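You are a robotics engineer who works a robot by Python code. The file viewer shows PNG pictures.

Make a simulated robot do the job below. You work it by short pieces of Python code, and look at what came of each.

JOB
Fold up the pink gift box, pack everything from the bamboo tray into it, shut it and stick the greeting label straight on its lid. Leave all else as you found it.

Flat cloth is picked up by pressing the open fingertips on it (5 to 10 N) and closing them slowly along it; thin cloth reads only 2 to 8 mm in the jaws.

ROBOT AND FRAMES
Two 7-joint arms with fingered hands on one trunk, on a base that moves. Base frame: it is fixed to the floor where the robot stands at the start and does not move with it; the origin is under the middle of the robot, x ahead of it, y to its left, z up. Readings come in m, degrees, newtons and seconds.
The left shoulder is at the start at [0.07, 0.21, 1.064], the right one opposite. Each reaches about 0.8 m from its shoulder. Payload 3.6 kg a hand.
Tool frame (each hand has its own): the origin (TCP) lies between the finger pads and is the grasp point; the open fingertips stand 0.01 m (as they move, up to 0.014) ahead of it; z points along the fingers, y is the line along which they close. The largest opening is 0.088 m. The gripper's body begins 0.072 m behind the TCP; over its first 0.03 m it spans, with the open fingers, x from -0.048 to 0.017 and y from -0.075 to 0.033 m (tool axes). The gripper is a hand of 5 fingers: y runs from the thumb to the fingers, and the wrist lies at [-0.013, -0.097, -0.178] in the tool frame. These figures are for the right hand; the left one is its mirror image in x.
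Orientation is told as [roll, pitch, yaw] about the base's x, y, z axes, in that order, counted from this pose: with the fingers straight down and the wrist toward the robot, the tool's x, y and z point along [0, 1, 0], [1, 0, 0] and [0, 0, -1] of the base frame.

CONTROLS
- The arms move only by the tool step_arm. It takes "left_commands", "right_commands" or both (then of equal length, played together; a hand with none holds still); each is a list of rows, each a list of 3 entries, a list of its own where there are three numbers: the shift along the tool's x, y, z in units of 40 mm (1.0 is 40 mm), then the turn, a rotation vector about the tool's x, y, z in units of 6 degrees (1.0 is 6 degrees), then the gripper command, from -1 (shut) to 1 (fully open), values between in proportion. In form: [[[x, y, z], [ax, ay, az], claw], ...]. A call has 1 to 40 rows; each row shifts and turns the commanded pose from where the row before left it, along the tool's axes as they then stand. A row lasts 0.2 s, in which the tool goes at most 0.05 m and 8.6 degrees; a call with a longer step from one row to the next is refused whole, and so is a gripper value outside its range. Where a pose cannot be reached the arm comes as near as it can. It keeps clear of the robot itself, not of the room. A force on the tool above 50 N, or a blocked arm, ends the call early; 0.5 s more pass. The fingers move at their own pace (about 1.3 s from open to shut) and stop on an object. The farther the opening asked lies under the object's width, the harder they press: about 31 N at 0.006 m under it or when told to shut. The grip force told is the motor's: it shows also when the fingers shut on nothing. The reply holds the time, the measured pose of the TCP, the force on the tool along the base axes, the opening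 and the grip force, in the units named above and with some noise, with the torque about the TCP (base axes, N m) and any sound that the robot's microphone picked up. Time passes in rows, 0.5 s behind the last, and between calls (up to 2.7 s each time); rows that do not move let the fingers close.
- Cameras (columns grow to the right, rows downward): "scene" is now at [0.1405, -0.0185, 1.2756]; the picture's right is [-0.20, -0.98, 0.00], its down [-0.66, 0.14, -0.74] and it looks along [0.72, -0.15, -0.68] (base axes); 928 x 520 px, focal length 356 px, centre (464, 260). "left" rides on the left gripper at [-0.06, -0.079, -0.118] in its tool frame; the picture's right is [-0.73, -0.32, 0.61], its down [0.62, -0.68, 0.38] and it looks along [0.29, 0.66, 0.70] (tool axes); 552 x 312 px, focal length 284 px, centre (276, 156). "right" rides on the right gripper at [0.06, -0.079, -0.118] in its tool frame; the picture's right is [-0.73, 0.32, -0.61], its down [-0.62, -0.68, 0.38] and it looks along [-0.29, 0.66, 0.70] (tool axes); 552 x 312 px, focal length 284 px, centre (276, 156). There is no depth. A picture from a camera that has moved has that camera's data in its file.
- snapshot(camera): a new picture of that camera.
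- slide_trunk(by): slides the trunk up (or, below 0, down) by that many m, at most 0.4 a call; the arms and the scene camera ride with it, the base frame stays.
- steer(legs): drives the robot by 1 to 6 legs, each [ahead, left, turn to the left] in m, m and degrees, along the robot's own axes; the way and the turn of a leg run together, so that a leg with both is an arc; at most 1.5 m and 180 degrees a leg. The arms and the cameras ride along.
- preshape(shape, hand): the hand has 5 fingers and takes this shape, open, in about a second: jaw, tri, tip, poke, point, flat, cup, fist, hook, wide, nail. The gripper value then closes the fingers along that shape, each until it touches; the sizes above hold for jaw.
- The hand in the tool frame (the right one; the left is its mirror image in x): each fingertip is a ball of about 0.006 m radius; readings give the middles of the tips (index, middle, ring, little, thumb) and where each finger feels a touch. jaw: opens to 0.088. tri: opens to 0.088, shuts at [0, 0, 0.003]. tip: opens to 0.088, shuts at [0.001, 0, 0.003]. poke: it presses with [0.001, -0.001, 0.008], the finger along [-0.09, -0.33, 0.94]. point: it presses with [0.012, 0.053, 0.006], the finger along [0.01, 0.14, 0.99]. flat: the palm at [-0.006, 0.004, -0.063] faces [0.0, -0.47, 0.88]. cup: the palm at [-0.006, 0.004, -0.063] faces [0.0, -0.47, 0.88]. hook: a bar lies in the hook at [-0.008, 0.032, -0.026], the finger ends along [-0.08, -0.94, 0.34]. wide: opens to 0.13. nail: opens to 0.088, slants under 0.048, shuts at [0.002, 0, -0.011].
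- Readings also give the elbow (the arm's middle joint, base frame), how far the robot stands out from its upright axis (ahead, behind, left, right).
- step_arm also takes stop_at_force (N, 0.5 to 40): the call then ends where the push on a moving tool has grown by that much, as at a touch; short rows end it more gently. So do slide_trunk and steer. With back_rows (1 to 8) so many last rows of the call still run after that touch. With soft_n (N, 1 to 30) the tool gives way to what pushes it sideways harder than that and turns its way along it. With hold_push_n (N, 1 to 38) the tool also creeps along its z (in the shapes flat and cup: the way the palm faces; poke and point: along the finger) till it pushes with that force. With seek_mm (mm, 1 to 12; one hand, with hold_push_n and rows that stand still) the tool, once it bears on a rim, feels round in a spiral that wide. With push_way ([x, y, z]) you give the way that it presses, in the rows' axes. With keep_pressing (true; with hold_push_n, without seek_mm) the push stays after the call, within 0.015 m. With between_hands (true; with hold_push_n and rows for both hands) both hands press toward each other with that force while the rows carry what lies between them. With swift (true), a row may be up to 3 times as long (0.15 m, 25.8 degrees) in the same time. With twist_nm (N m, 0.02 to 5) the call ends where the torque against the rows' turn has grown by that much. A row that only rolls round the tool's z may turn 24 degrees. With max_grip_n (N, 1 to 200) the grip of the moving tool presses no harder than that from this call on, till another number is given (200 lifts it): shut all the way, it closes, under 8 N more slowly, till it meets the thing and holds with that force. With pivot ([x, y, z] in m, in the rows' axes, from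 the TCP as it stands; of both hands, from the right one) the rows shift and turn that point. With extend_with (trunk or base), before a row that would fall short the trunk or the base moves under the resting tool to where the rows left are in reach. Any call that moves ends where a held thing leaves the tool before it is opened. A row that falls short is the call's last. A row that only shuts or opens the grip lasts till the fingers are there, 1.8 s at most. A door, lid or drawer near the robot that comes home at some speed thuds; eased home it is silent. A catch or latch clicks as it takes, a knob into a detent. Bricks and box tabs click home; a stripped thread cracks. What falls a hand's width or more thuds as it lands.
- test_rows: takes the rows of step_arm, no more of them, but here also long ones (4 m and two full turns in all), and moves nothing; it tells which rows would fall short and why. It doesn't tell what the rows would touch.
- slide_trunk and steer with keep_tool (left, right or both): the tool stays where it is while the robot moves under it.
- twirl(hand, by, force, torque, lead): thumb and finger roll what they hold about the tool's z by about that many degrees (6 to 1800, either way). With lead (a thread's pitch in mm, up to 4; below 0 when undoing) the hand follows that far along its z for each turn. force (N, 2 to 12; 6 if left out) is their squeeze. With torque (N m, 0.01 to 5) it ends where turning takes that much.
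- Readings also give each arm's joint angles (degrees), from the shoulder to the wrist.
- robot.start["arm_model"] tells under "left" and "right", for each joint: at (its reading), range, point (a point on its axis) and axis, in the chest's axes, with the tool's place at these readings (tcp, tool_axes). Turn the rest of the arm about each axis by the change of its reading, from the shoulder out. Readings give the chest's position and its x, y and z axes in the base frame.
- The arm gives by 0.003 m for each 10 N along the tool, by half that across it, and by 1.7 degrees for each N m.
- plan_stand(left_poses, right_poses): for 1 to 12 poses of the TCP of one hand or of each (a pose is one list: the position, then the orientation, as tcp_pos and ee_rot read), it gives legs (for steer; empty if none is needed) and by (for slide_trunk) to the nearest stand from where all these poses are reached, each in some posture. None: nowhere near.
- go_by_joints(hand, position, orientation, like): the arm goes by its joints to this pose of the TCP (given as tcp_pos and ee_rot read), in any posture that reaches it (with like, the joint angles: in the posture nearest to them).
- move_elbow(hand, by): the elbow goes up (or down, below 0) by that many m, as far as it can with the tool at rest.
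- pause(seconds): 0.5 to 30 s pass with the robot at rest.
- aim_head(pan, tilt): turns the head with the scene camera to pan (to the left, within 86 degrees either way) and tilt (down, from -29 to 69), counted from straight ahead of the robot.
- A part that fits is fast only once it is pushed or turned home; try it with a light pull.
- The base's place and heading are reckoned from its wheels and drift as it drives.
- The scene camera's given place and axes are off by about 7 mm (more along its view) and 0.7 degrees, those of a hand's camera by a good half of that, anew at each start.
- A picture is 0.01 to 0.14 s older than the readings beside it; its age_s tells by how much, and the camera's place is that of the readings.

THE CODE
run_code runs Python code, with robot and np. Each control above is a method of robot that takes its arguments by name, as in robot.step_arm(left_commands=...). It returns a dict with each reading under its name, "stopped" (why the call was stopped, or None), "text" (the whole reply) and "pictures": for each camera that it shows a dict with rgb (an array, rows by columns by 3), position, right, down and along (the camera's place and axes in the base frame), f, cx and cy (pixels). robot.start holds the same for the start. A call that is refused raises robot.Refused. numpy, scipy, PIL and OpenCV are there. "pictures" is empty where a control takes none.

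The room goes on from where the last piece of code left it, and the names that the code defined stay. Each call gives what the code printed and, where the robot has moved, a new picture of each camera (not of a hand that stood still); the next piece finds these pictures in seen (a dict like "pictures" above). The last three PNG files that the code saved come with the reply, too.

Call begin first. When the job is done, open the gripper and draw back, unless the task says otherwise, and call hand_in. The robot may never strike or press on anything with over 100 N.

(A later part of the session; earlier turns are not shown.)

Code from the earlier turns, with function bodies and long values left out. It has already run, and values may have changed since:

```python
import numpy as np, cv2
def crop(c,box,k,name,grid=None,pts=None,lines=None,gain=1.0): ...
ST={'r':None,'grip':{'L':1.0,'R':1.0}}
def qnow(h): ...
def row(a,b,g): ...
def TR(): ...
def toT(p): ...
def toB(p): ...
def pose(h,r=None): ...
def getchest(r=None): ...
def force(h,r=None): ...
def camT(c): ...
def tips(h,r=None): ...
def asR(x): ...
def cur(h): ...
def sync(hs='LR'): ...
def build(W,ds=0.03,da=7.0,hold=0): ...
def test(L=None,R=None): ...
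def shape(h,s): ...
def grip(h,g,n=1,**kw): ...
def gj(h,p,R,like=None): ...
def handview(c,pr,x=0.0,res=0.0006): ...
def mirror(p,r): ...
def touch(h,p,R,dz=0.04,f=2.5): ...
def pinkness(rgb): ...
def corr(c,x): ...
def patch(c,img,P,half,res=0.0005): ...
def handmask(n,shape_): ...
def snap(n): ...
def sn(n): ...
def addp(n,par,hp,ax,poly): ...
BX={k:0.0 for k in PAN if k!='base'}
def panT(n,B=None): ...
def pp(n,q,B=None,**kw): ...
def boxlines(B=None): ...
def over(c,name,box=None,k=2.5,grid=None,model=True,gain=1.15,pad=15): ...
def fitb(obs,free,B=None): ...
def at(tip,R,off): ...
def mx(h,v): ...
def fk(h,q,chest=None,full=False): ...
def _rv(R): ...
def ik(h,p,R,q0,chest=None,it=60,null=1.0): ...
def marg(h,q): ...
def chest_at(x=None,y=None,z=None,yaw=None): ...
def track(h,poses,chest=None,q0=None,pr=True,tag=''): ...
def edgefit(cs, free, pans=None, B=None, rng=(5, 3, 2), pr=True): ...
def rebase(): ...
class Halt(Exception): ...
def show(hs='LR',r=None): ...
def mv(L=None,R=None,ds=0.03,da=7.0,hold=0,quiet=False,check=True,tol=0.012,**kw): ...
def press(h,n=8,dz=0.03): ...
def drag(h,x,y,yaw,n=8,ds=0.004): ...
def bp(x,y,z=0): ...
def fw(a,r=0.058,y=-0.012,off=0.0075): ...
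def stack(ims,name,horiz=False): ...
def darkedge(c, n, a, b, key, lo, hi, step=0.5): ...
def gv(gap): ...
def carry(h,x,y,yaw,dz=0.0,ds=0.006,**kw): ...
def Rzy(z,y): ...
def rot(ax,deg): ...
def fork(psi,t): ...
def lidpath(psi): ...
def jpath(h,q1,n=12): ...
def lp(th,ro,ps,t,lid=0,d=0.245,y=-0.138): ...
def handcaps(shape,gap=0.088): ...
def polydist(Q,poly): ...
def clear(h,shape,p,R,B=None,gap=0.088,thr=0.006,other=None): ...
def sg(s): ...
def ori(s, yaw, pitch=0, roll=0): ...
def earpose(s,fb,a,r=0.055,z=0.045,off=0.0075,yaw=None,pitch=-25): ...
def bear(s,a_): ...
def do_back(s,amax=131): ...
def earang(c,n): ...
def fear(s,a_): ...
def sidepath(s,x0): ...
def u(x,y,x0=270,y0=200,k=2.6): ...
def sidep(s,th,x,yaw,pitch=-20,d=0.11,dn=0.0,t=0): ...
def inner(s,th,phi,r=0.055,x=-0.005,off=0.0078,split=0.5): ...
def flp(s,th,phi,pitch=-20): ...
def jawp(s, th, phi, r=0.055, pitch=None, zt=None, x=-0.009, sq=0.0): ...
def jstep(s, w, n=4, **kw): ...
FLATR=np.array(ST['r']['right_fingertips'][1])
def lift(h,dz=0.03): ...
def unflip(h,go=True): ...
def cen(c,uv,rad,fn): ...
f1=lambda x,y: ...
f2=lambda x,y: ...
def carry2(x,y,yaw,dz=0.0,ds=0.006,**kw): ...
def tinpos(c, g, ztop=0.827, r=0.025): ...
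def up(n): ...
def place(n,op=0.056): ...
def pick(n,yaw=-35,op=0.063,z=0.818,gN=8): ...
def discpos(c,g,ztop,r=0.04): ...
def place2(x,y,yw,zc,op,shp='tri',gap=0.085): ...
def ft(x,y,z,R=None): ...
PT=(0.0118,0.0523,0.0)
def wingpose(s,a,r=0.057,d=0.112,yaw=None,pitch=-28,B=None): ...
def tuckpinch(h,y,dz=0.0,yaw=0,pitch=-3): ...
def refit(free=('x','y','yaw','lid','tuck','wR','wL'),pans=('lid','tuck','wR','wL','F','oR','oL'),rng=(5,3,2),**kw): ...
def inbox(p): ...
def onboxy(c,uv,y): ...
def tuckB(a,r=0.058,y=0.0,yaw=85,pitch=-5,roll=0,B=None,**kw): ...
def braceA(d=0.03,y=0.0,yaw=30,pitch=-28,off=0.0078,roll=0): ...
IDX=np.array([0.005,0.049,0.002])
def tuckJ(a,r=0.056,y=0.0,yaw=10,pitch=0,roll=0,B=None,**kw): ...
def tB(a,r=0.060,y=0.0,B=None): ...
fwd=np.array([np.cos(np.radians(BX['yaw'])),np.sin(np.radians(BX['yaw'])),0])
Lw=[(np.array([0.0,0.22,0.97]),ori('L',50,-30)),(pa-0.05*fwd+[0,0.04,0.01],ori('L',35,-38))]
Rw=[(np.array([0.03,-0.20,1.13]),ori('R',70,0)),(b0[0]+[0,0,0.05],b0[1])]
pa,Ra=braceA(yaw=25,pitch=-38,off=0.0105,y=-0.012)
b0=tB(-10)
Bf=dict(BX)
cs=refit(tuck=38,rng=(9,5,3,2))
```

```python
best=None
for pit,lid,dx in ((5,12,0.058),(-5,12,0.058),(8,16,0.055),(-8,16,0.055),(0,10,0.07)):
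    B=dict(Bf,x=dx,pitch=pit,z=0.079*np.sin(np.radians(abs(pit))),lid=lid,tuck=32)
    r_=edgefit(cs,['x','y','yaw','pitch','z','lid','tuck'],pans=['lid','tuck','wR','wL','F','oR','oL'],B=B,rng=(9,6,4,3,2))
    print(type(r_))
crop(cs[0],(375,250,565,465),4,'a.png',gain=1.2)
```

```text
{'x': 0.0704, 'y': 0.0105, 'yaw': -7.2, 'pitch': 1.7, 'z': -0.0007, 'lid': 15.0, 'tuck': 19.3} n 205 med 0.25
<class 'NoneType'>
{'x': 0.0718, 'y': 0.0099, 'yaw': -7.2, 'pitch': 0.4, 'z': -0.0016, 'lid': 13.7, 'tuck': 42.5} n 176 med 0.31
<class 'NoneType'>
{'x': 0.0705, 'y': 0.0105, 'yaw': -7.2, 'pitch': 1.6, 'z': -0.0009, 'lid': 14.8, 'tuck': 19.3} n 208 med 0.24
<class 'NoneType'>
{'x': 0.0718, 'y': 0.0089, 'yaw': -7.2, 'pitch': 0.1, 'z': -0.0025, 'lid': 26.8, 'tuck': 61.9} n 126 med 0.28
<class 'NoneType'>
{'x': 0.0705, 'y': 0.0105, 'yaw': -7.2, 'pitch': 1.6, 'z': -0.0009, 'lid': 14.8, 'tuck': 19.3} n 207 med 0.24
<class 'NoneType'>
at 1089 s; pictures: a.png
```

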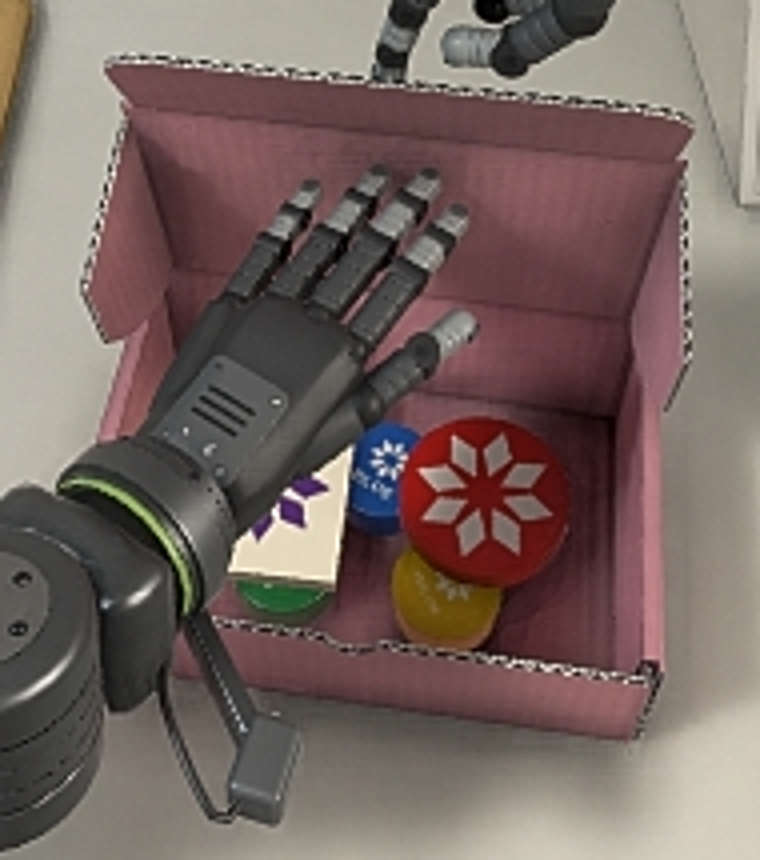

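```python
BX.update(x=0.0715,y=0.0105,yaw=-7.2,lid=14.5,tuck=20,pitch=0,z=0)
def tuck_from_tip(t,off=-0.0078):
    aa=np.arange(0,130,0.5); best=None
    for a in aa:
        o=pp('tuck',[0.3125,0,off],tuck=a); e=pp('tuck',[0.3225,0,off],tuck=a)-o; e/=np.linalg.norm(e)
        n=pp('tuck',[0.3125,0,off+0.01],tuck=a)-o; n/=np.linalg.norm(n)
        d=abs((t-o)@n); r=(t-o)@e
        if r>0 and (best is None or d<best[0]): best=(d,a,r)
    return best[1],round(best[2],4)
def rf(free=('x','y','yaw','lid'),rng=(6,4,3,2)):
    cs=refit(free=free,pans=('lid','wR','wL','F','oR','oL'),rng=rng); return cs
cs=rf(); a,r=tuck_from_tip(tips('R')[0]); BX['tuck']=a; print(a,r)
for k in range(2):
    a0=BX['tuck']; Bf=dict(BX)
    rr=np.linspace(r,0.058,4)[1:]
    mv(R=[tuckB(a0+6*(i+1),r=rr[i],yaw=80,pitch=5,roll=0,B=Bf) if a0>30 else tB(a0+6*(i+1)+0,r=rr[i],B=Bf) for i in range(3)],ds=0.006,da=3,quiet=True)
    print(np.round(force('R'),1),np.round(force('L'),1))
    cs=rf(); a,r=tuck_from_tip(tips('R')[0]); BX['tuck']=a; print(a,r)
over(cs[0],'a.png'); over(cs[2],'c.png',box=(0,0,552,312),k=1.6)
```

```text
{'x': 0.0725, 'y': 0.0117, 'yaw': -7.8, 'lid': 14.0} n 154 med 0.66
17.5 0.0584
  err R [2.6 0.9 2.2] mm 0.9 deg
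[ 3.5 -1.5  1. ] [-6.3  2.5 -1.1]
{'x': 0.0746, 'y': 0.0099, 'yaw': -7.7, 'lid': 15.0} n 151 med 0.64
29.0 0.0577
  err R [1.9 0.4 3. ] mm 0.7 deg
[ 4.3 -0.3  2.6] [-5.5  1.2 -0.6]
{'x': 0.0752, 'y': 0.0104, 'yaw': -7.7, 'lid': 15.0} n 167 med 0.37
43.5 0.0588
at 1093 s; pictures: scene, right, a.png, c.png
```

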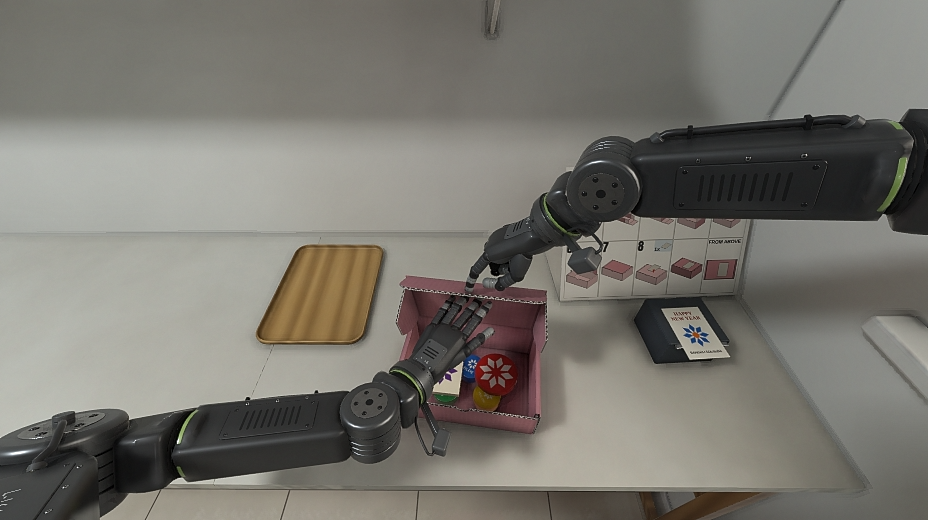

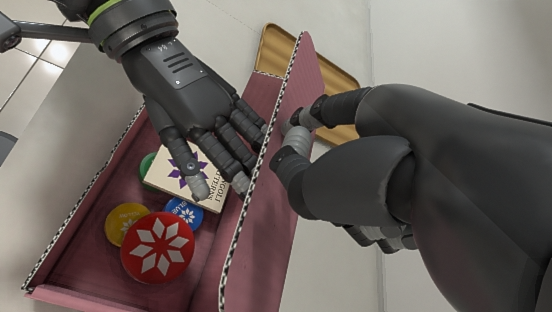

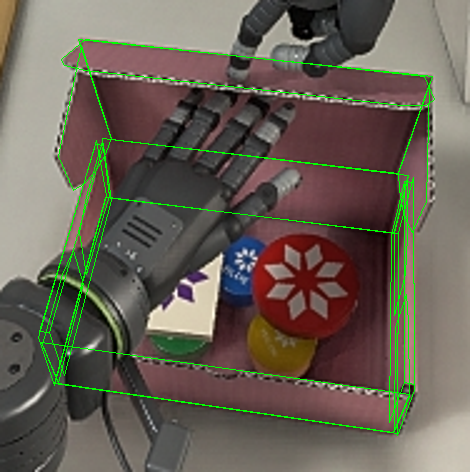

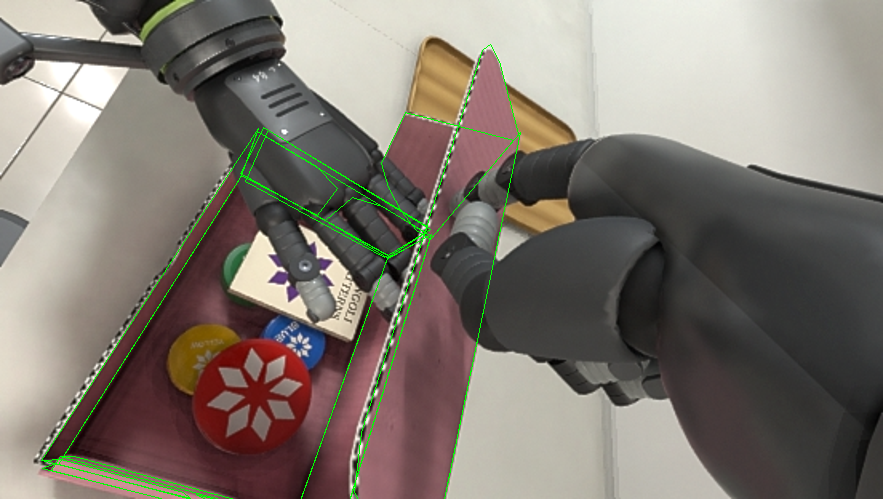

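```python
pl,Rl=pose('L')
for a in (85,95,100,105): print(a,clear('L','flat',pl,Rl,B=dict(BX,tuck=a),thr=0.012))
for k in range(2):
    a0=BX['tuck']; Bf=dict(BX)
    mv(R=[tuckB(a0+7*(i+1),r=0.058,yaw=80,pitch=5,roll=0,B=Bf) for i in range(3)],ds=0.006,da=3,quiet=True)
    print(np.round(force('R'),1),np.round(force('L'),1))
    cs=rf(); a,r=tuck_from_tip(tips('R')[0]); BX['tuck']=a; print(a,r)
over(cs[0],'a.png'); over(cs[2],'c.png',box=(0,0,552,312),k=1.6); over(cs[1],'b.png',box=(0,0,552,312),k=1.6)
```

```text
85 middle/lid:-1 ring/lid:-1 little/lid:10
95 middle/lid:-1 ring/lid:-1 palm/tuck:1 index/tuck:2 little/tuck:4 middle/tuck:4 ring/tuck:4 thumb/tuck:4 little/lid:10
100 index/tuck:-4 palm/tuck:-4 middle/tuck:-3 thumb/tuck:-3 little/tuck:-2 middle/lid:-1 ring/lid:-1 ring/tuck:-1 little/lid:10
105 index/tuck:-8 middle/tuck:-8 thumb/tuck:-8 little/tuck:-7 palm/tuck:-7 ring/tuck:-7 middle/lid:-1 ring/lid:-1 little/lid:10
[ 3.  -0.5  3.5] [-5.9  0.8  0.5]
{'x': 0.0745, 'y': 0.0104, 'yaw': -7.8, 'lid': 14.9} n 165 med 0.58
61.5 0.0577
  err R [0.4 2.1 2.4] mm 0.6 deg
[1.4 0.7 2.7] [-3.3  0.4  0.8]
{'x': 0.0737, 'y': 0.0098, 'yaw': -7.8, 'lid': 14.6} n 175 med 0.44
81.0 0.058
at 1096 s; pictures: scene, right, a.png, c.png, b.png
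```

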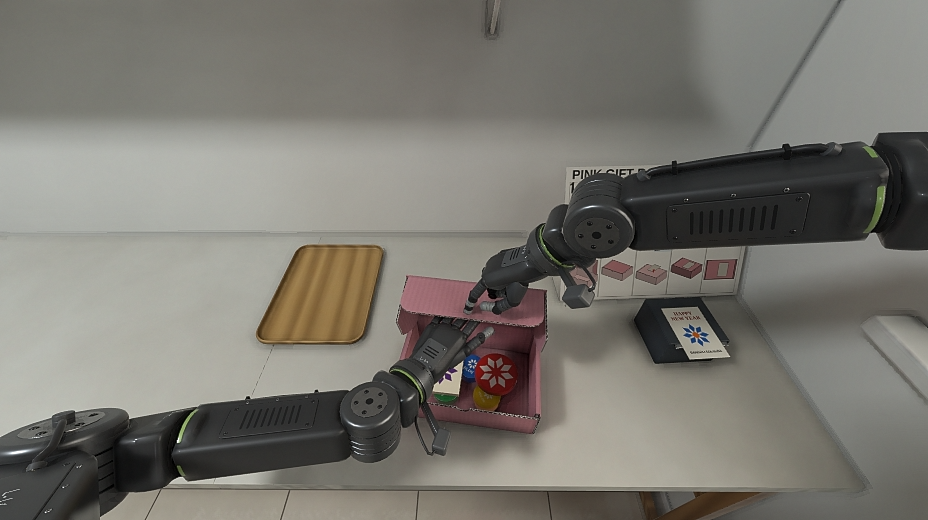

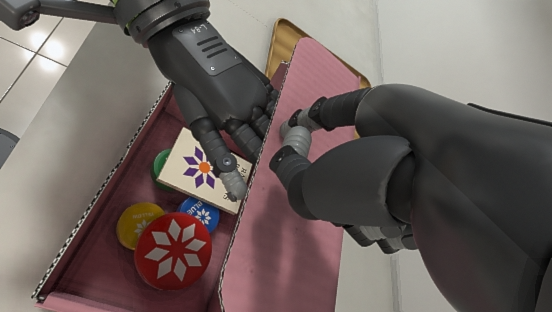

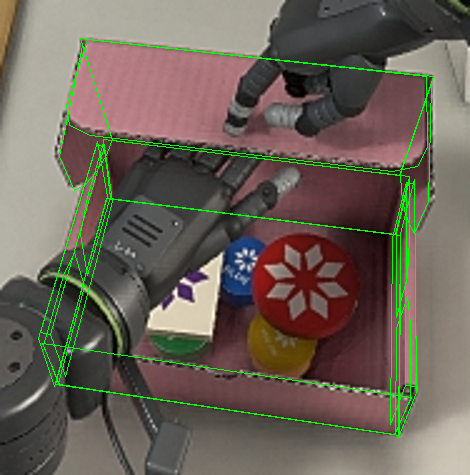

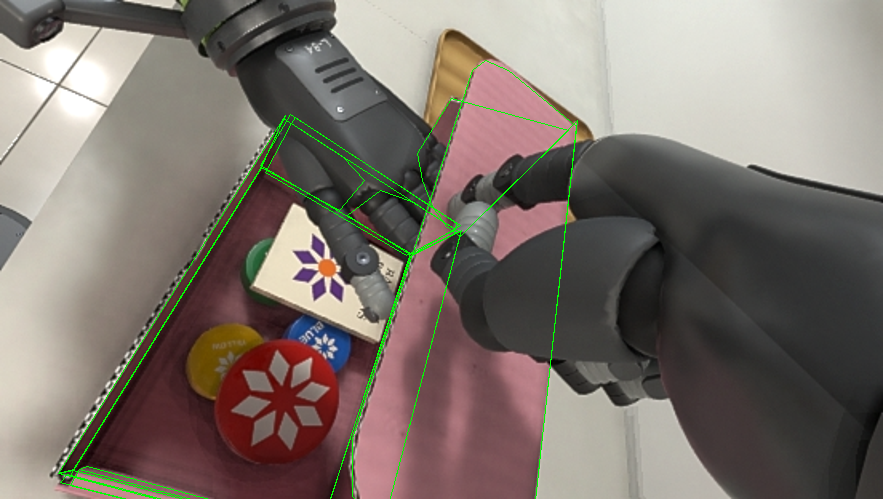

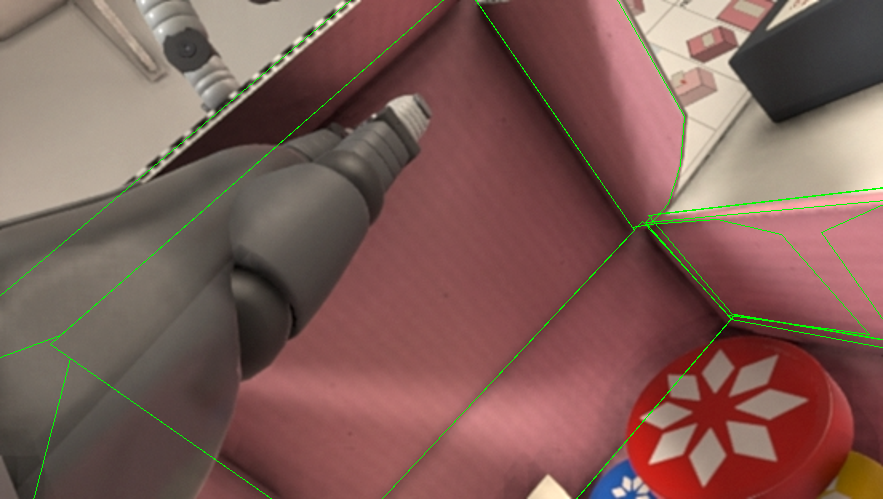

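```python
pl,Rl=cur('L')[:2]
dn=pp('lid',[0.27,0])-pp('lid',[0.28,0]); dn/=np.linalg.norm(dn)
a0=BX['tuck']; Bf=dict(BX)
mv(L=[(pl+dn*0.003*(i+1),Rl) for i in range(3)],R=[tuckB(a0+6.3*(i+1),r=0.058,yaw=80,pitch=5,roll=0,B=Bf) for i in range(3)],ds=0.006,da=3,quiet=True)
print(np.round(force('R'),1),np.round(force('L'),1))
cs=rf(); a,r=tuck_from_tip(tips('R')[0]); BX['tuck']=a; print(a,r)
Bf=dict(BX)
mv(R=[tuckB(x,r=0.060,yaw=80,pitch=5,roll=0,B=Bf) for x in (88,75,62,48)],ds=0.008,da=3,quiet=True)
p,R=cur('R')[:2]
mv(R=[(p+[0,0,0.04],R)],L=[(cur('L')[0]-0.03*fwd+[0,0,-0.01],Rl)],ds=0.008,quiet=True)
cs=refit(free=('x','y','yaw','lid','tuck','wR','wL'),rng=(10,6,4,3,2),tuck=63,lid=12)
over(cs[0],'a.png'); over(cs[2],'c.png',box=(0,0,552,312),k=1.6); over(cs[1],'b.png',box=(0,0,552,312),k=1.6)
```

```text
[0.8 0.8 3.8] [-1.8  1.2  0.3]
{'x': 0.0747, 'y': 0.0092, 'yaw': -7.7, 'lid': 14.3} n 172 med 0.6
97.5 0.0584
{'x': 0.074, 'y': 0.0092, 'yaw': -7.3, 'lid': 8.4, 'tuck': 67.5, 'wR': 89.0, 'wL': 89.6} n 172 med 0.43
at 1101 s; pictures: scene, right, left, a.png, c.png, b.png
```

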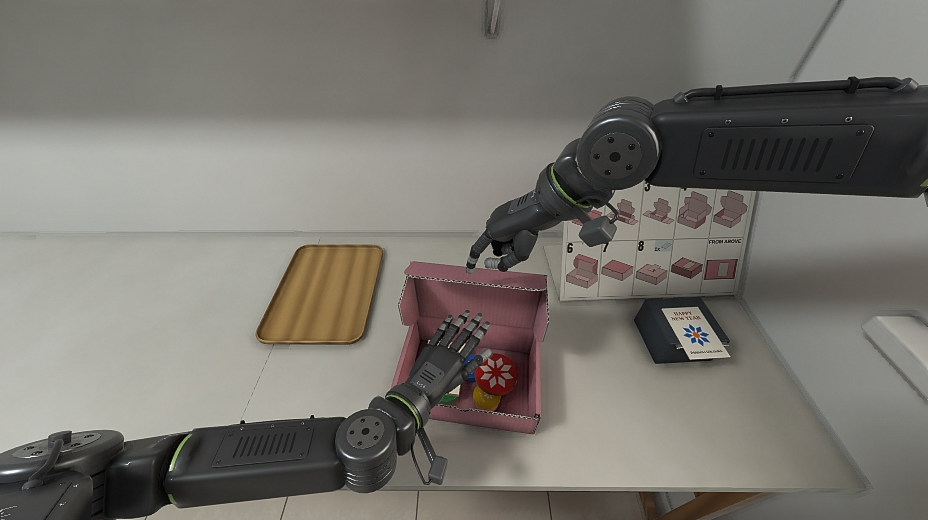

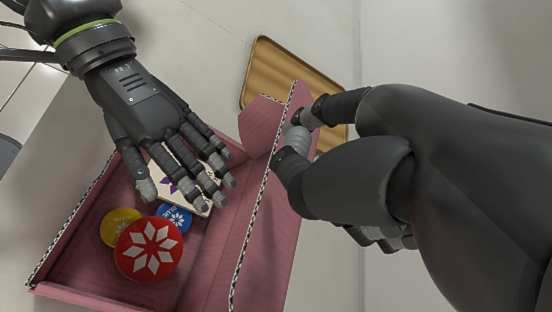

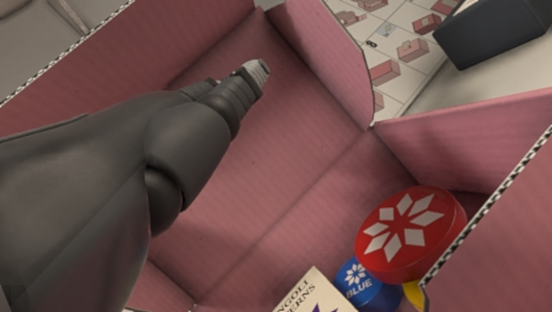

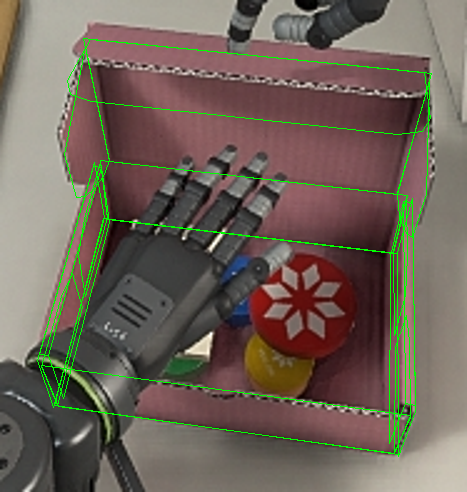

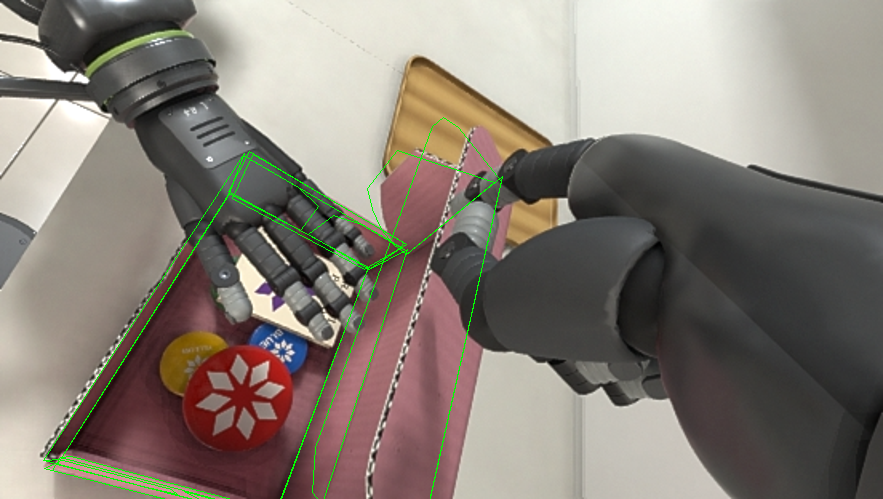

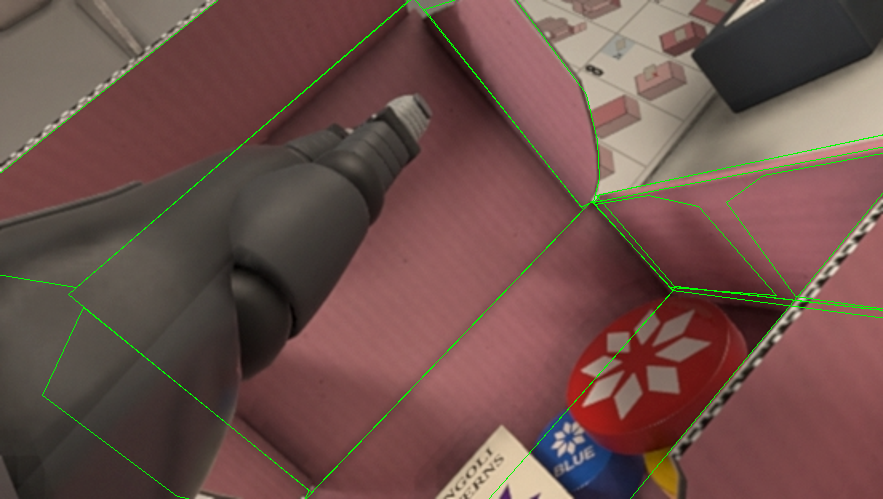

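```python
BX.update(lid=3,tuck=57,wR=87,wL=87)
edgefit(cs,['x','y','yaw','lid','tuck','wR','wL'],pans=['lid','tuck','wR','wL','F','oR','oL'],rng=(8,5,3,2))
over(cs[0],'a.png'); over(cs[2],'c.png',box=(0,0,552,312),k=1.6)
```

```text
{'x': 0.0742, 'y': 0.0094, 'yaw': -7.8, 'lid': 3.9, 'tuck': 60.8, 'wR': 87.4, 'wL': 86.2} n 261 med 0.36
at 1101 s; pictures: a.png, c.png
```

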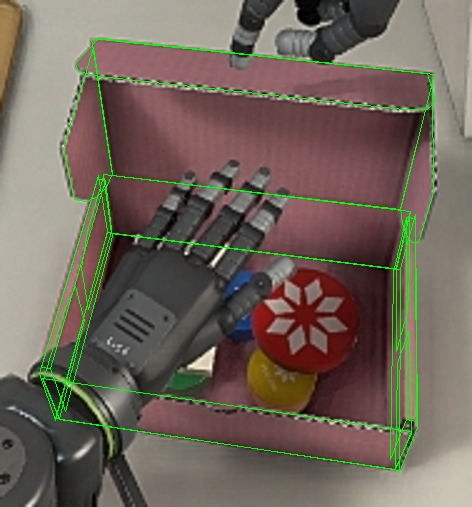

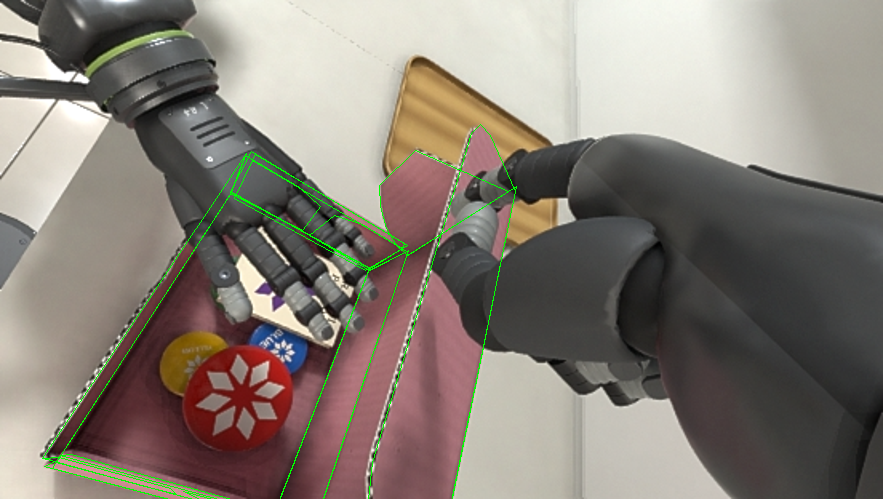

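```python
print(np.round(bp(0,0,0),3),np.round(bp(-0.083,0,0.0795),3))
def lidB(l,rl,y=0.0,B=None,off=0.0078,yaw=80):
    return at(pp('lid',[0.157+rl,y,-off],B=B,lid=l),ori('R',yaw,np.interp(l,[0,60],[10,5]),np.interp(l,[0,40,70,93],[14,12,5,0])),PT)
def rl_of(l): return np.interp(l,[0,45,63,93],[0.145,0.12,0.10,0.10])
for l in (4,15,30,45,63,75,93):
    p,R=lidB(l,rl_of(l)); print(l,np.round(p,3),clear('R','point',p,R,B=dict(BX,lid=l),thr=0.01))
track('R',[lidB(l,rl_of(l)) for l in (-3,15,30,45,63,75,93)],chest_at(),q0=qnow('R'))
def pushA(tip,yaw=30,pitch=-5): return at(tip,ori('L',yaw,pitch),mx('L',FLATR))
for yaw,pitch in ((25,-5),(25,5),(35,-5),(35,10),(45,5)):
    ps=[pushA(bp(-0.095,0,0.055),yaw,pitch),pushA(bp(-0.11,0,0.15),yaw,pitch),pushA(bp(-0.078,0,0.107),yaw,pitch),pushA(bp(-0.083,0,0.090),yaw,pitch)]
    print(yaw,pitch,clear('L','flat',*ps[0],B=dict(BX,lid=50),thr=0.008),'|',clear('L','flat',*ps[3],B=dict(BX,lid=70,tuck=100),thr=0.008))
    track('L',ps,chest_at(),q0=qnow('L'))
```

```text
[0.074 0.009 0.802] [-0.008  0.021  0.881]
4 [ 0.158 -0.056  1.028] index/lid:1 thumb/tuck:3 index/tuck:4 thumb/lid:4
15 [ 0.132 -0.052  1.02 ] index/lid:1 thumb/lid:1 thumb/tuck:1 index/tuck:9
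30 [ 0.101 -0.048  1.002] index/lid:1 thumb/lid:4 thumb/tuck:5
45 [ 0.078 -0.045  0.978] index/lid:1 thumb/lid:9
63 [ 0.07  -0.044  0.94 ] index/lid:1
75 [ 0.06  -0.043  0.922] index/lid:1
93 [ 0.053 -0.042  0.892] index/lid:1
 R score 20 ['20/j6', '28/j6', '32/j3', '29/j3', '24/j3', '24/j3', '25/j3'] q0 [  98   25 -110   70  130  -61  -35] elb [-0.02 -0.31  1.27] [-0.05 -0.36  1.23]
25 -5 ring/F:3 middle/F:4 | ring/tuck:2 middle/F:3 middle/tuck:3 ring/F:7
 L score -48 ['1/j5!15mm', '1/j4!49mm', '1/j5!36mm', '1/j5!33mm'] q0 [  48   44 -115  134  163   69  -95] elb [-0.14  0.42  1.07] [-0.15  0.44  1.1 ]
25 5 ring/F:3 middle/F:4 | ring/tuck:2 middle/F:3 middle/tuck:3
 L score -69 ['1/j5!38mm', '1/j4!70mm', '1/j4!56mm', '1/j5!45mm'] q0 [ -21   13  -41  136  163   80 -171] elb [-0.4   0.27  0.95] [-0.4   0.27  0.95]
35 -5 ring/F:0 middle/F:4 little/F:5 | ring/tuck:-1 middle/F:3 middle/tuck:3 little/tuck:6 ring/F:8
 L score -45 ['1/j3!7mm', '1/j3!46mm', '1/j3!29mm', '1/j3!19mm'] q0 [  80   33 -146  133  163   61  -73] elb [-0.05  0.37  1.17] [-0.06  0.39  1.2 ]
35 10 ring/F:-1 little/F:1 middle/F:5 | ring/tuck:-1 middle/F:3 middle/tuck:3 little/tuck:5
 L score -105 ['1/j3!70mm', '1/j3!106mm', '1/j3!95mm', '1/j3!83mm'] q0 [  80   39 -146  136  163   56  -77] elb [-0.07  0.4   1.18] [-0.08  0.42  1.19]
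45 5 little/F:-5 ring/F:-4 middle/F:5 | ring/tuck:-4 little/tuck:-2 middle/F:3 middle/tuck:3
 L score -79 ['1/j3!46mm', '1/j3!80mm', '1/j3!71mm', '1/j3!59mm'] q0 [  83   40 -146  132  163   45  -83] elb [-0.07  0.41  1.19] [-0.08  0.42  1.21]
at 1101 s; pictures: none, as the robot has not moved
```

```python
import io,contextlib
def pushP(tip,yaw=30,pitch=-40,roll=0): return at(tip,ori('L',yaw,pitch,roll),mx('L',PT))
tipsA=[bp(-0.095,0,0.055),bp(-0.11,0,0.15),bp(-0.078,0,0.107),bp(-0.083,0,0.090)]
for cx,cz in ((-0.38,1.25),(-0.46,1.2),(-0.5,1.15)):
    ch=chest_at(cx,0.01,cz)
    print('--',cx,cz)
    track('R',[lidB(l,rl_of(l)) for l in (-3,30,63,93)],ch,q0=qnow('R'))
    for yaw,pitch in ((30,-5),(40,-10)):
        track('L',[pushA(t,yaw,pitch) for t in tipsA],ch,q0=qnow('L'),tag='flat%d,%d'%(yaw,pitch))
    for yaw,pitch in ((30,-40),(45,-40),(45,-50),(60,-45)):
        track('L',[pushP(t,yaw,pitch) for t in tipsA],ch,q0=qnow('L'),tag='point%d,%d'%(yaw,pitch))
for yaw,pitch in ((30,-40),(45,-40),(45,-50),(60,-45)):
    ps=[pushP(t,yaw,pitch) for t in tipsA]
    print(yaw,pitch,clear('L','point',*ps[0],B=dict(BX,lid=50),thr=0.008),'|',clear('L','point',*ps[3],B=dict(BX,lid=70,tuck=100),thr=0.008))
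```

```text
-- -0.38 1.25
 R score 21 ['21/j6', '32/j3', '24/j3', '25/j3'] q0 [  97   25 -110   69  130  -60  -35] elb [-0.02 -0.31  1.28] [-0.05 -0.36  1.23]
flat30,-5 L score -45 ['1/j3!10mm', '1/j3!46mm', '1/j3!30mm', '1/j3!21mm'] q0 [  77   29 -146  132  163   67  -68] elb [-0.05  0.36  1.16] [-0.05  0.37  1.19]
flat40,-10 L score -19 ['4/j5', '1/j3!20mm', '1/j5', '2/j5'] q0 [  62   48 -126  129  160   47  -94] elb [-0.12  0.43  1.13] [-0.08  0.42  1.18]
point30,-40 L score 9 ['31/j4', '9/j4', '21/j4', '24/j4'] q0 [ 19  49 -89 113 105  41 -69] elb [-0.24  0.43  1.04] [-0.24  0.44  1.05]
point45,-40 L score 13 ['35/j4', '13/j4', '26/j4', '29/j4'] q0 [ 21  52 -84 109  82  22 -45] elb [-0.23  0.45  1.06] [-0.25  0.45  1.06]
point45,-50 L score 21 ['44/j6', '21/j4', '34/j4', '37/j4'] q0 [ 25  49 -91 100  64  37 -28] elb [-0.22  0.43  1.05] [-0.22  0.44  1.06]
point60,-45 L score 24 ['42/j3', '24/j4', '38/j4', '40/j4'] q0 [  42   50 -105   97   48   32   -5] elb [-0.17  0.44  1.08] [-0.17  0.45  1.1 ]
-- -0.46 1.2
 R score -3 ['1/j5!4mm', '24/j6', '27/j3', '23/j3'] q0 [  98    1 -133   20  163  -80  -57] elb [-0.09 -0.19  1.22] [-0.11 -0.33  1.22]
flat30,-5 L score -62 ['1/j3!34mm', '1/j3!63mm', '1/j3!58mm', '1/j3!46mm'] q0 [  91   34 -146  130  163   51  -64] elb [-0.13  0.38  1.18] [-0.14  0.39  1.2 ]
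flat40,-10 L score -34 ['1/j3!2mm', '1/j3!35mm', '1/j3!27mm', '1/j3!14mm'] q0 [  94   35 -146  126  163   41  -69] elb [-0.13  0.38  1.19] [-0.14  0.39  1.22]
point30,-40 L score 10 ['29/j4', '10/j4', '22/j4', '24/j4'] q0 [ 29  49 -84 115 123  34 -77] elb [-0.28  0.43  1.01] [-0.27  0.44  1.02]
point45,-40 L score 16 ['35/j4', '17/j4', '29/j4', '31/j4'] q0 [ 13  47 -56 109  96  -1 -59] elb [-0.32  0.43  0.98] [-0.27  0.45  1.03]
point45,-50 L score 22 ['43/j4', '23/j4', '35/j4', '38/j4'] q0 [ 31  49 -84 101  64  26 -19] elb [-0.27  0.43  1.01] [-0.28  0.44  1.02]
point60,-45 L score 29 ['43/j5', '29/j4', '43/j4', '45/j4'] q0 [  7  35 -35  95 121 -36 -93] elb [-0.34  0.38  0.94] [-0.32  0.39  0.96]
-- -0.5 1.15
 R score -36 ['1/j5!37mm', '12/j6!6mm', '31/j3', '25/j3'] q0 [ 102    1 -133   18  163  -80  -56] elb [-0.13 -0.18  1.19] [-0.15 -0.31  1.19]
flat30,-5 L score -84 ['1/j3!52mm', '1/j3!85mm', '1/j3!76mm', '1/j3!63mm'] q0 [ 100   37 -146  128  163   41  -60] elb [-0.18  0.39  1.17] [-0.18  0.4   1.2 ]
flat40,-10 L score -50 ['1/j3!17mm', '1/j3!51mm', '1/j3!41mm', '1/j3!27mm'] q0 [ 103   37 -146  125  163   31  -65] elb [-0.18  0.39  1.18] [-0.19  0.4   1.21]
point30,-40 L score 8 ['25/j5', '8/j5', '16/j5', '20/j5'] q0 [ 39  51 -84 118 139  33 -86] elb [-0.29  0.44  0.98] [-0.26  0.44  1.03]
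point45,-40 L score 17 ['33/j4', '17/j4', '29/j4', '30/j4'] q0 [ 37  52 -74 111 131   6 -79] elb [-0.3   0.45  0.99] [-0.27  0.45  1.04]
point45,-50 L score 22 ['40/j4', '22/j4', '34/j4', '36/j4'] q0 [ 37  50 -79 104  67  19 -17] elb [-0.3   0.44  0.98] [-0.36  0.4   0.91]
point60,-45 L score 31 ['37/j5', '31/j4', '40/j5', '39/j5'] q0 [ 21  41 -45  96 127 -30 -88] elb [-0.33  0.4   0.93] [-0.31  0.41  0.94]
30 -40 index/F:5 | index/tuck:4 index/F:6
45 -40 little/F:0 index/F:5 ring/F:7 | little/tuck:0 little/F:1 ring/F:1 index/tuck:4 ring/tuck:5 index/F:6 middle/F:6
45 -50 little/F:1 index/F:5 ring/F:7 | little/F:-6 ring/F:-5 little/tuck:-2 middle/F:2 ring/tuck:3 index/tuck:4 index/F:7
60 -45 little/F:-8 ring/F:-6 palm/F:-4 index/F:5 middle/F:5 | little/tuck:-8 ring/tuck:-8 ring/F:-7 middle/F:-5 palm/tuck:-1 little/F:0 middle/tuck:2 index/tuck:4 index/F:7
at 1101 s; pictures: none, as the robot has not moved
```

```python
sync()
st=pushP(bp(-0.098,0.0,0.052),30,-40)
print(clear('L','point',*st,thr=0.025))
pl,Rl=pose('L'); pr,Rr=pose('R')
b0=lidB(-4,0.146)
mv(L=[(pl+[-0.04,0.07,0.015],ori('L',40,-42))],R=[(b0[0]+[0,0,0.065],b0[1])],ds=0.02)
shape('L','point'); sync()
Lw=[(st[0]-0.03*fwd+[0,0.03,0.08],ori('L',35,-45),1.0),(st[0]-0.02*fwd+[0,0,0.01],st[1],1.0)]
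print(test(L=Lw)['text'][:100])
mv(L=Lw,ds=0.02)
mv(L=[st],R=[b0],ds=0.01,stop_at_force=3)
cs=refit(free=('x','y','yaw','lid','tuck'))
over(cs[0],'a.png')
```

```text
index/F:8 little/F:20 ring/F:23
L p [0.0001 0.0909 0.9351] rpy [ -0.1 -42.2 -47.6] F [ 0.7 -0.   0.1] gap 0.0 gf 0.0 q [ 30  65 -80 129 116  23 -70] elb [-0.23  0.49  1.11]
R p [ 0.1777 -0.0565  1.0946] rpy [14.1  9.9 72.2] F [-0.8 -0.1  0.8] gap 0.0806 gf 0.2 q [ 104   25 -109   69  132  -67  -33] elb [-0.03 -0.31  1.3 ]
every row is in reach
left fingertips at the last pose, as now bent (base frame): [[0.554, 0.088, 0.865], [0.491, 0.134, 0.859], [0.493, 0.147, 0.86], [0.494, 0.158, 0.863], [0.52, 0.097, 0.865]]
every row is in reach
left fingertips at the last pose, as now bent (base frame): [[0.554, 0.088, 0.
L p [-0.066   0.0577  0.8291] rpy [ -0.  -39.9 -37.9] F [ 0.7  0.1 -0.6] gap 0.0 gf 0.0 q [ 12  51 -84 118 104  40 -73] elb [-0.27  0.44  1.03]
L p [-0.0472  0.0562  0.8196] rpy [  0.  -39.7 -38. ] F [-0.6  0.3 -0.6] gap 0.0 gf 0.1 q [ 14  49 -83 114 104  38 -71] elb [-0.25  0.43  1.03]
R p [ 0.1773 -0.0604  1.0291] rpy [13.9  9.9 72.2] F [-0.8 -1.2 -0.9] gap 0.0806 gf 0.1 q [  97   26 -109   70  129  -62  -35] elb [-0.02 -0.31  1.27]
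{'x': 0.0734, 'y': 0.0094, 'yaw': -7.6, 'lid': 3.5, 'tuck': 60.5} n 307 med 0.37
at 1110 s; pictures: scene, right, left, a.png
```

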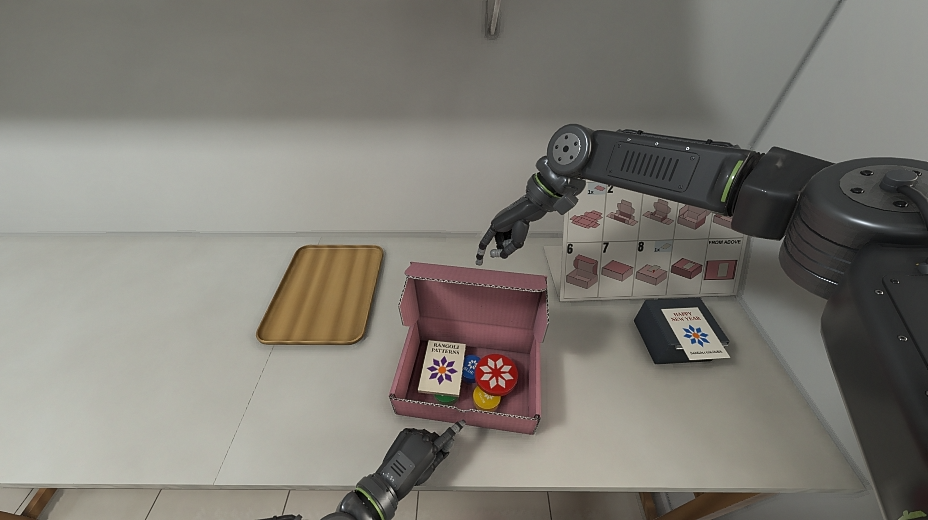

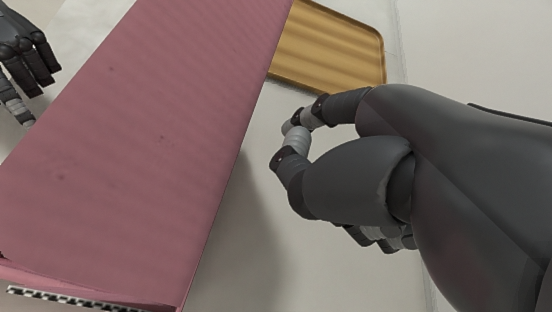

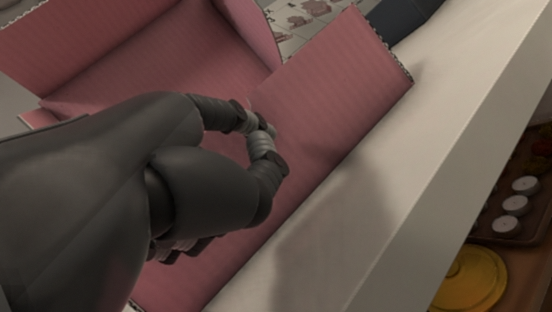

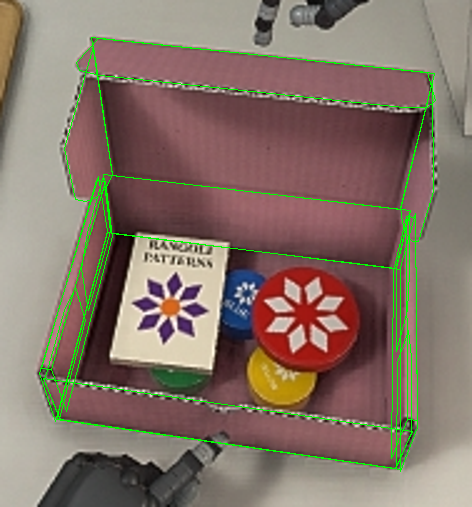

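```python
for l0,l1 in ((4,18),(18,32),(32,46)):
    Bf=dict(BX)
    mv(R=[lidB(l,rl_of(l),B=Bf) for l in np.linspace(l0,l1,5)[1:]],ds=0.008,da=3,quiet=True)
    print(l1,np.round(force('R'),1),np.round(force('L'),1),ST['r'].get('sound'))
    cs=refit(free=('x','y','yaw','lid','tuck'),rng=(8,5,3,2),lid=l1-1.5)
    if np.linalg.norm(force('R'))>6: break
over(cs[0],'a.png'); over(cs[1],'b.png',box=(0,0,552,312),k=1.6)
```

```text
18 [1.3 0.1 0.9] [ 0.8 -0.1 -0.5] None
{'x': 0.0725, 'y': 0.0099, 'yaw': -7.6, 'lid': 17.0, 'tuck': 59.0} n 300 med 0.53
32 [ 0.2 -0.6  0.9] [-0.2  0.2  0.4] None
{'x': 0.0731, 'y': 0.0102, 'yaw': -7.7, 'lid': 30.8, 'tuck': 56.2} n 226 med 0.43
  err R [-1.  -3.2  0.7] mm 0.5 deg
46 [ 1.2 -0.1  2.8] [0.9 1.  0.2] None
{'x': 0.0722, 'y': 0.0104, 'yaw': -7.5, 'lid': 45.0, 'tuck': 51.2} n 260 med 0.73
at 1116 s; pictures: scene, right, a.png, b.png
```

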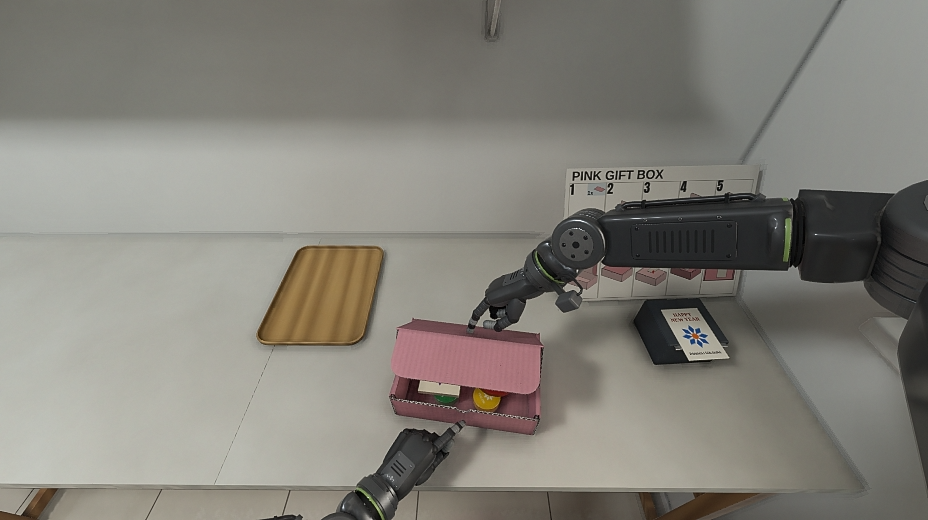

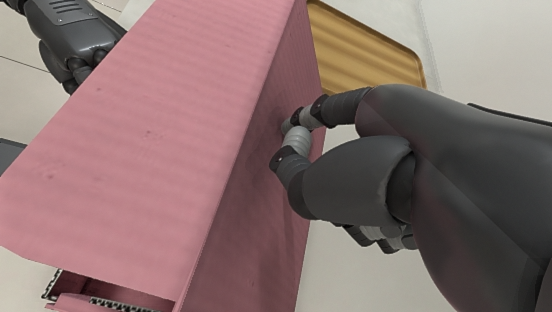

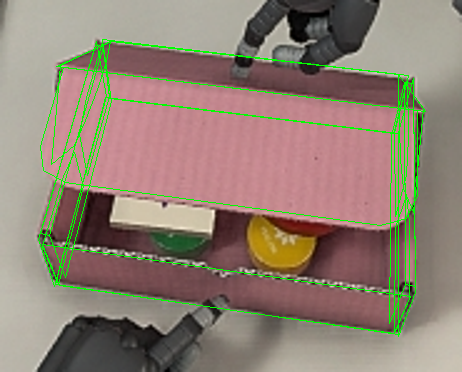

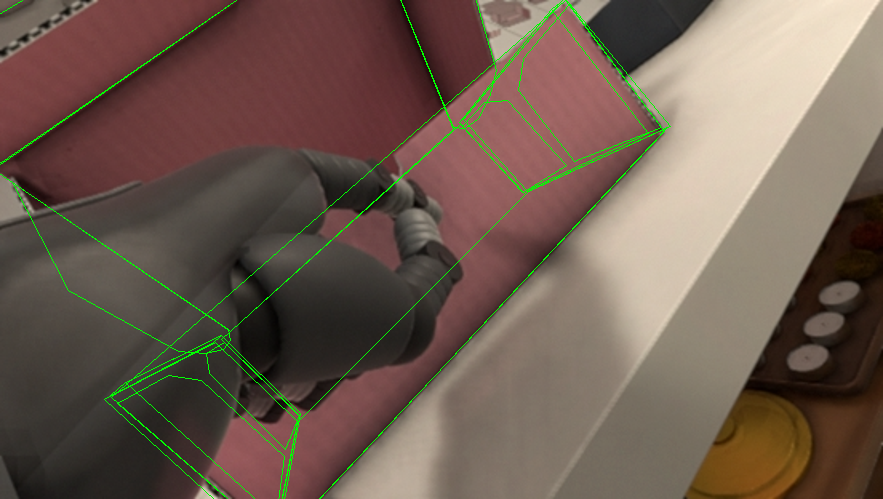

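```python
over(cs[2],'c.png',box=(0,0,552,312),k=1.8)
crop(cs[0],(380,305,560,440),5,'a.png',gain=1.15)
crop(cs[1],(0,0,552,312),1.8,'b.png',gain=1.6)
print(tips('R')[0], pp('lid',[0.157+0.119,0,-0.0078]))
```

```text
[0.0808 0.0081 0.9729] [0.082  0.0091 0.9733]
at 1116 s; pictures: c.png, a.png, b.png
```

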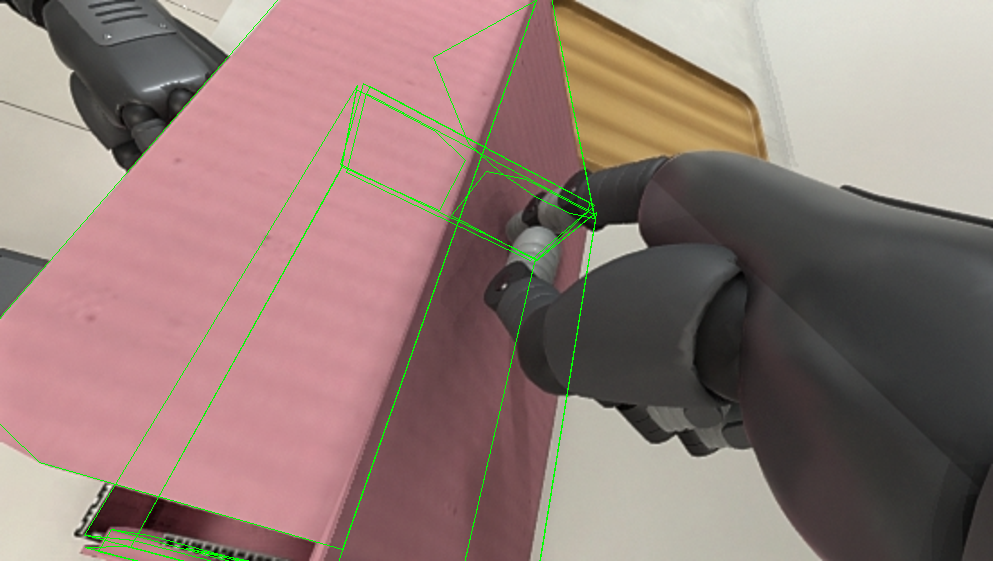

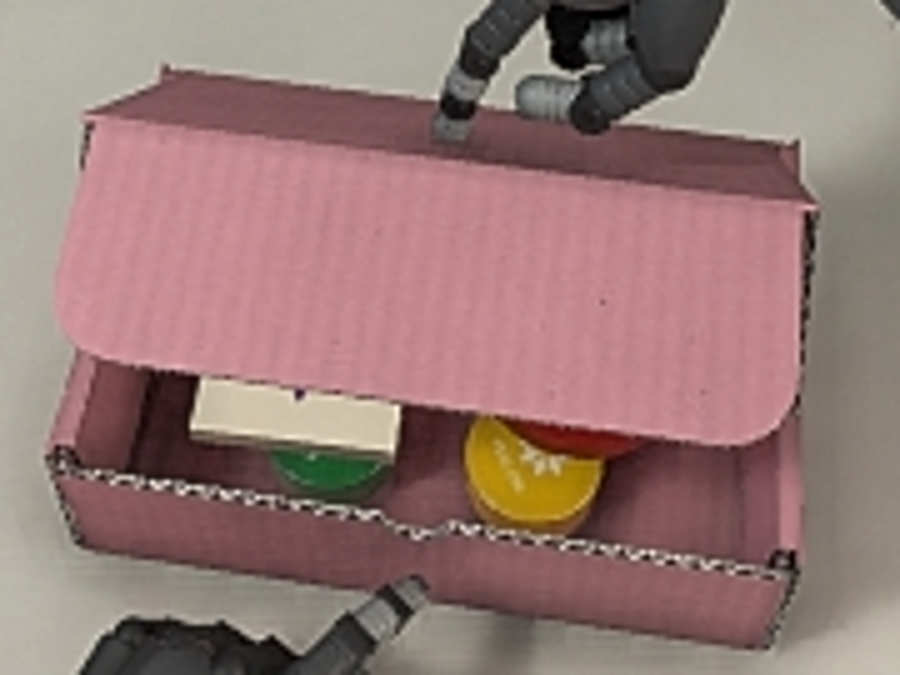

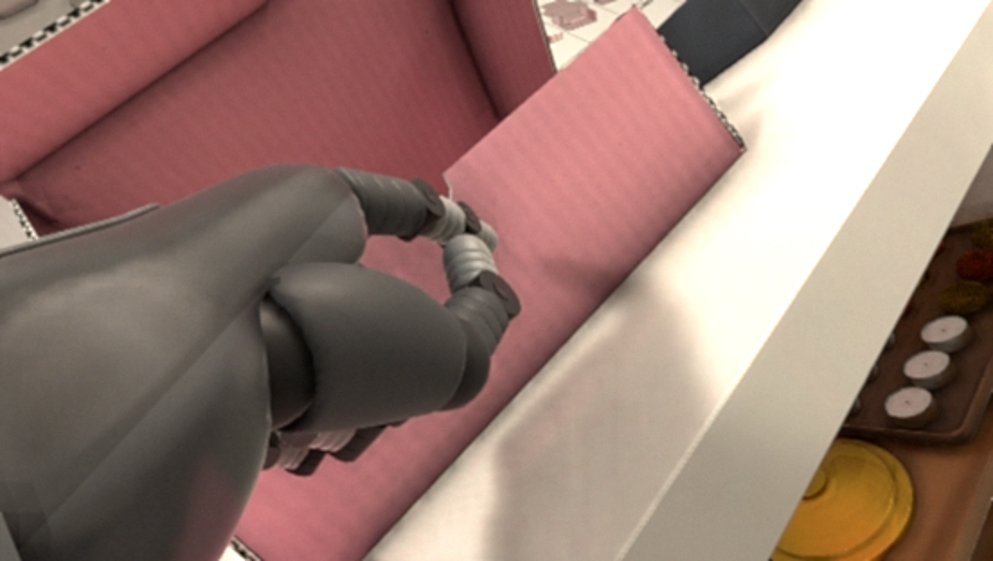

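```python
BX.update(B=90,lid=42.5,tuck=59)
edgefit(cs,['x','y','yaw','B','lid','tuck'],pans=['lid','tuck','wR','wL','F','oR','oL'],rng=(6,4,3,2))
over(cs[2],'c.png',box=(0,0,552,312),k=1.8);over(cs[1],'b.png',box=(0,0,552,312),k=1.8);over(cs[0],'a.png',k=4)
print(tips('R')[0], pp('lid',[0.157+0.115,0,-0.0078]))
```

```text
{'x': 0.0732, 'y': 0.0101, 'yaw': -7.9, 'B': 90.7, 'lid': 39.6, 'tuck': 57.2} n 274 med 0.51
[0.0808 0.0081 0.9729] [0.0826 0.0088 0.9722]
at 1116 s; pictures: c.png, b.png, a.png
```

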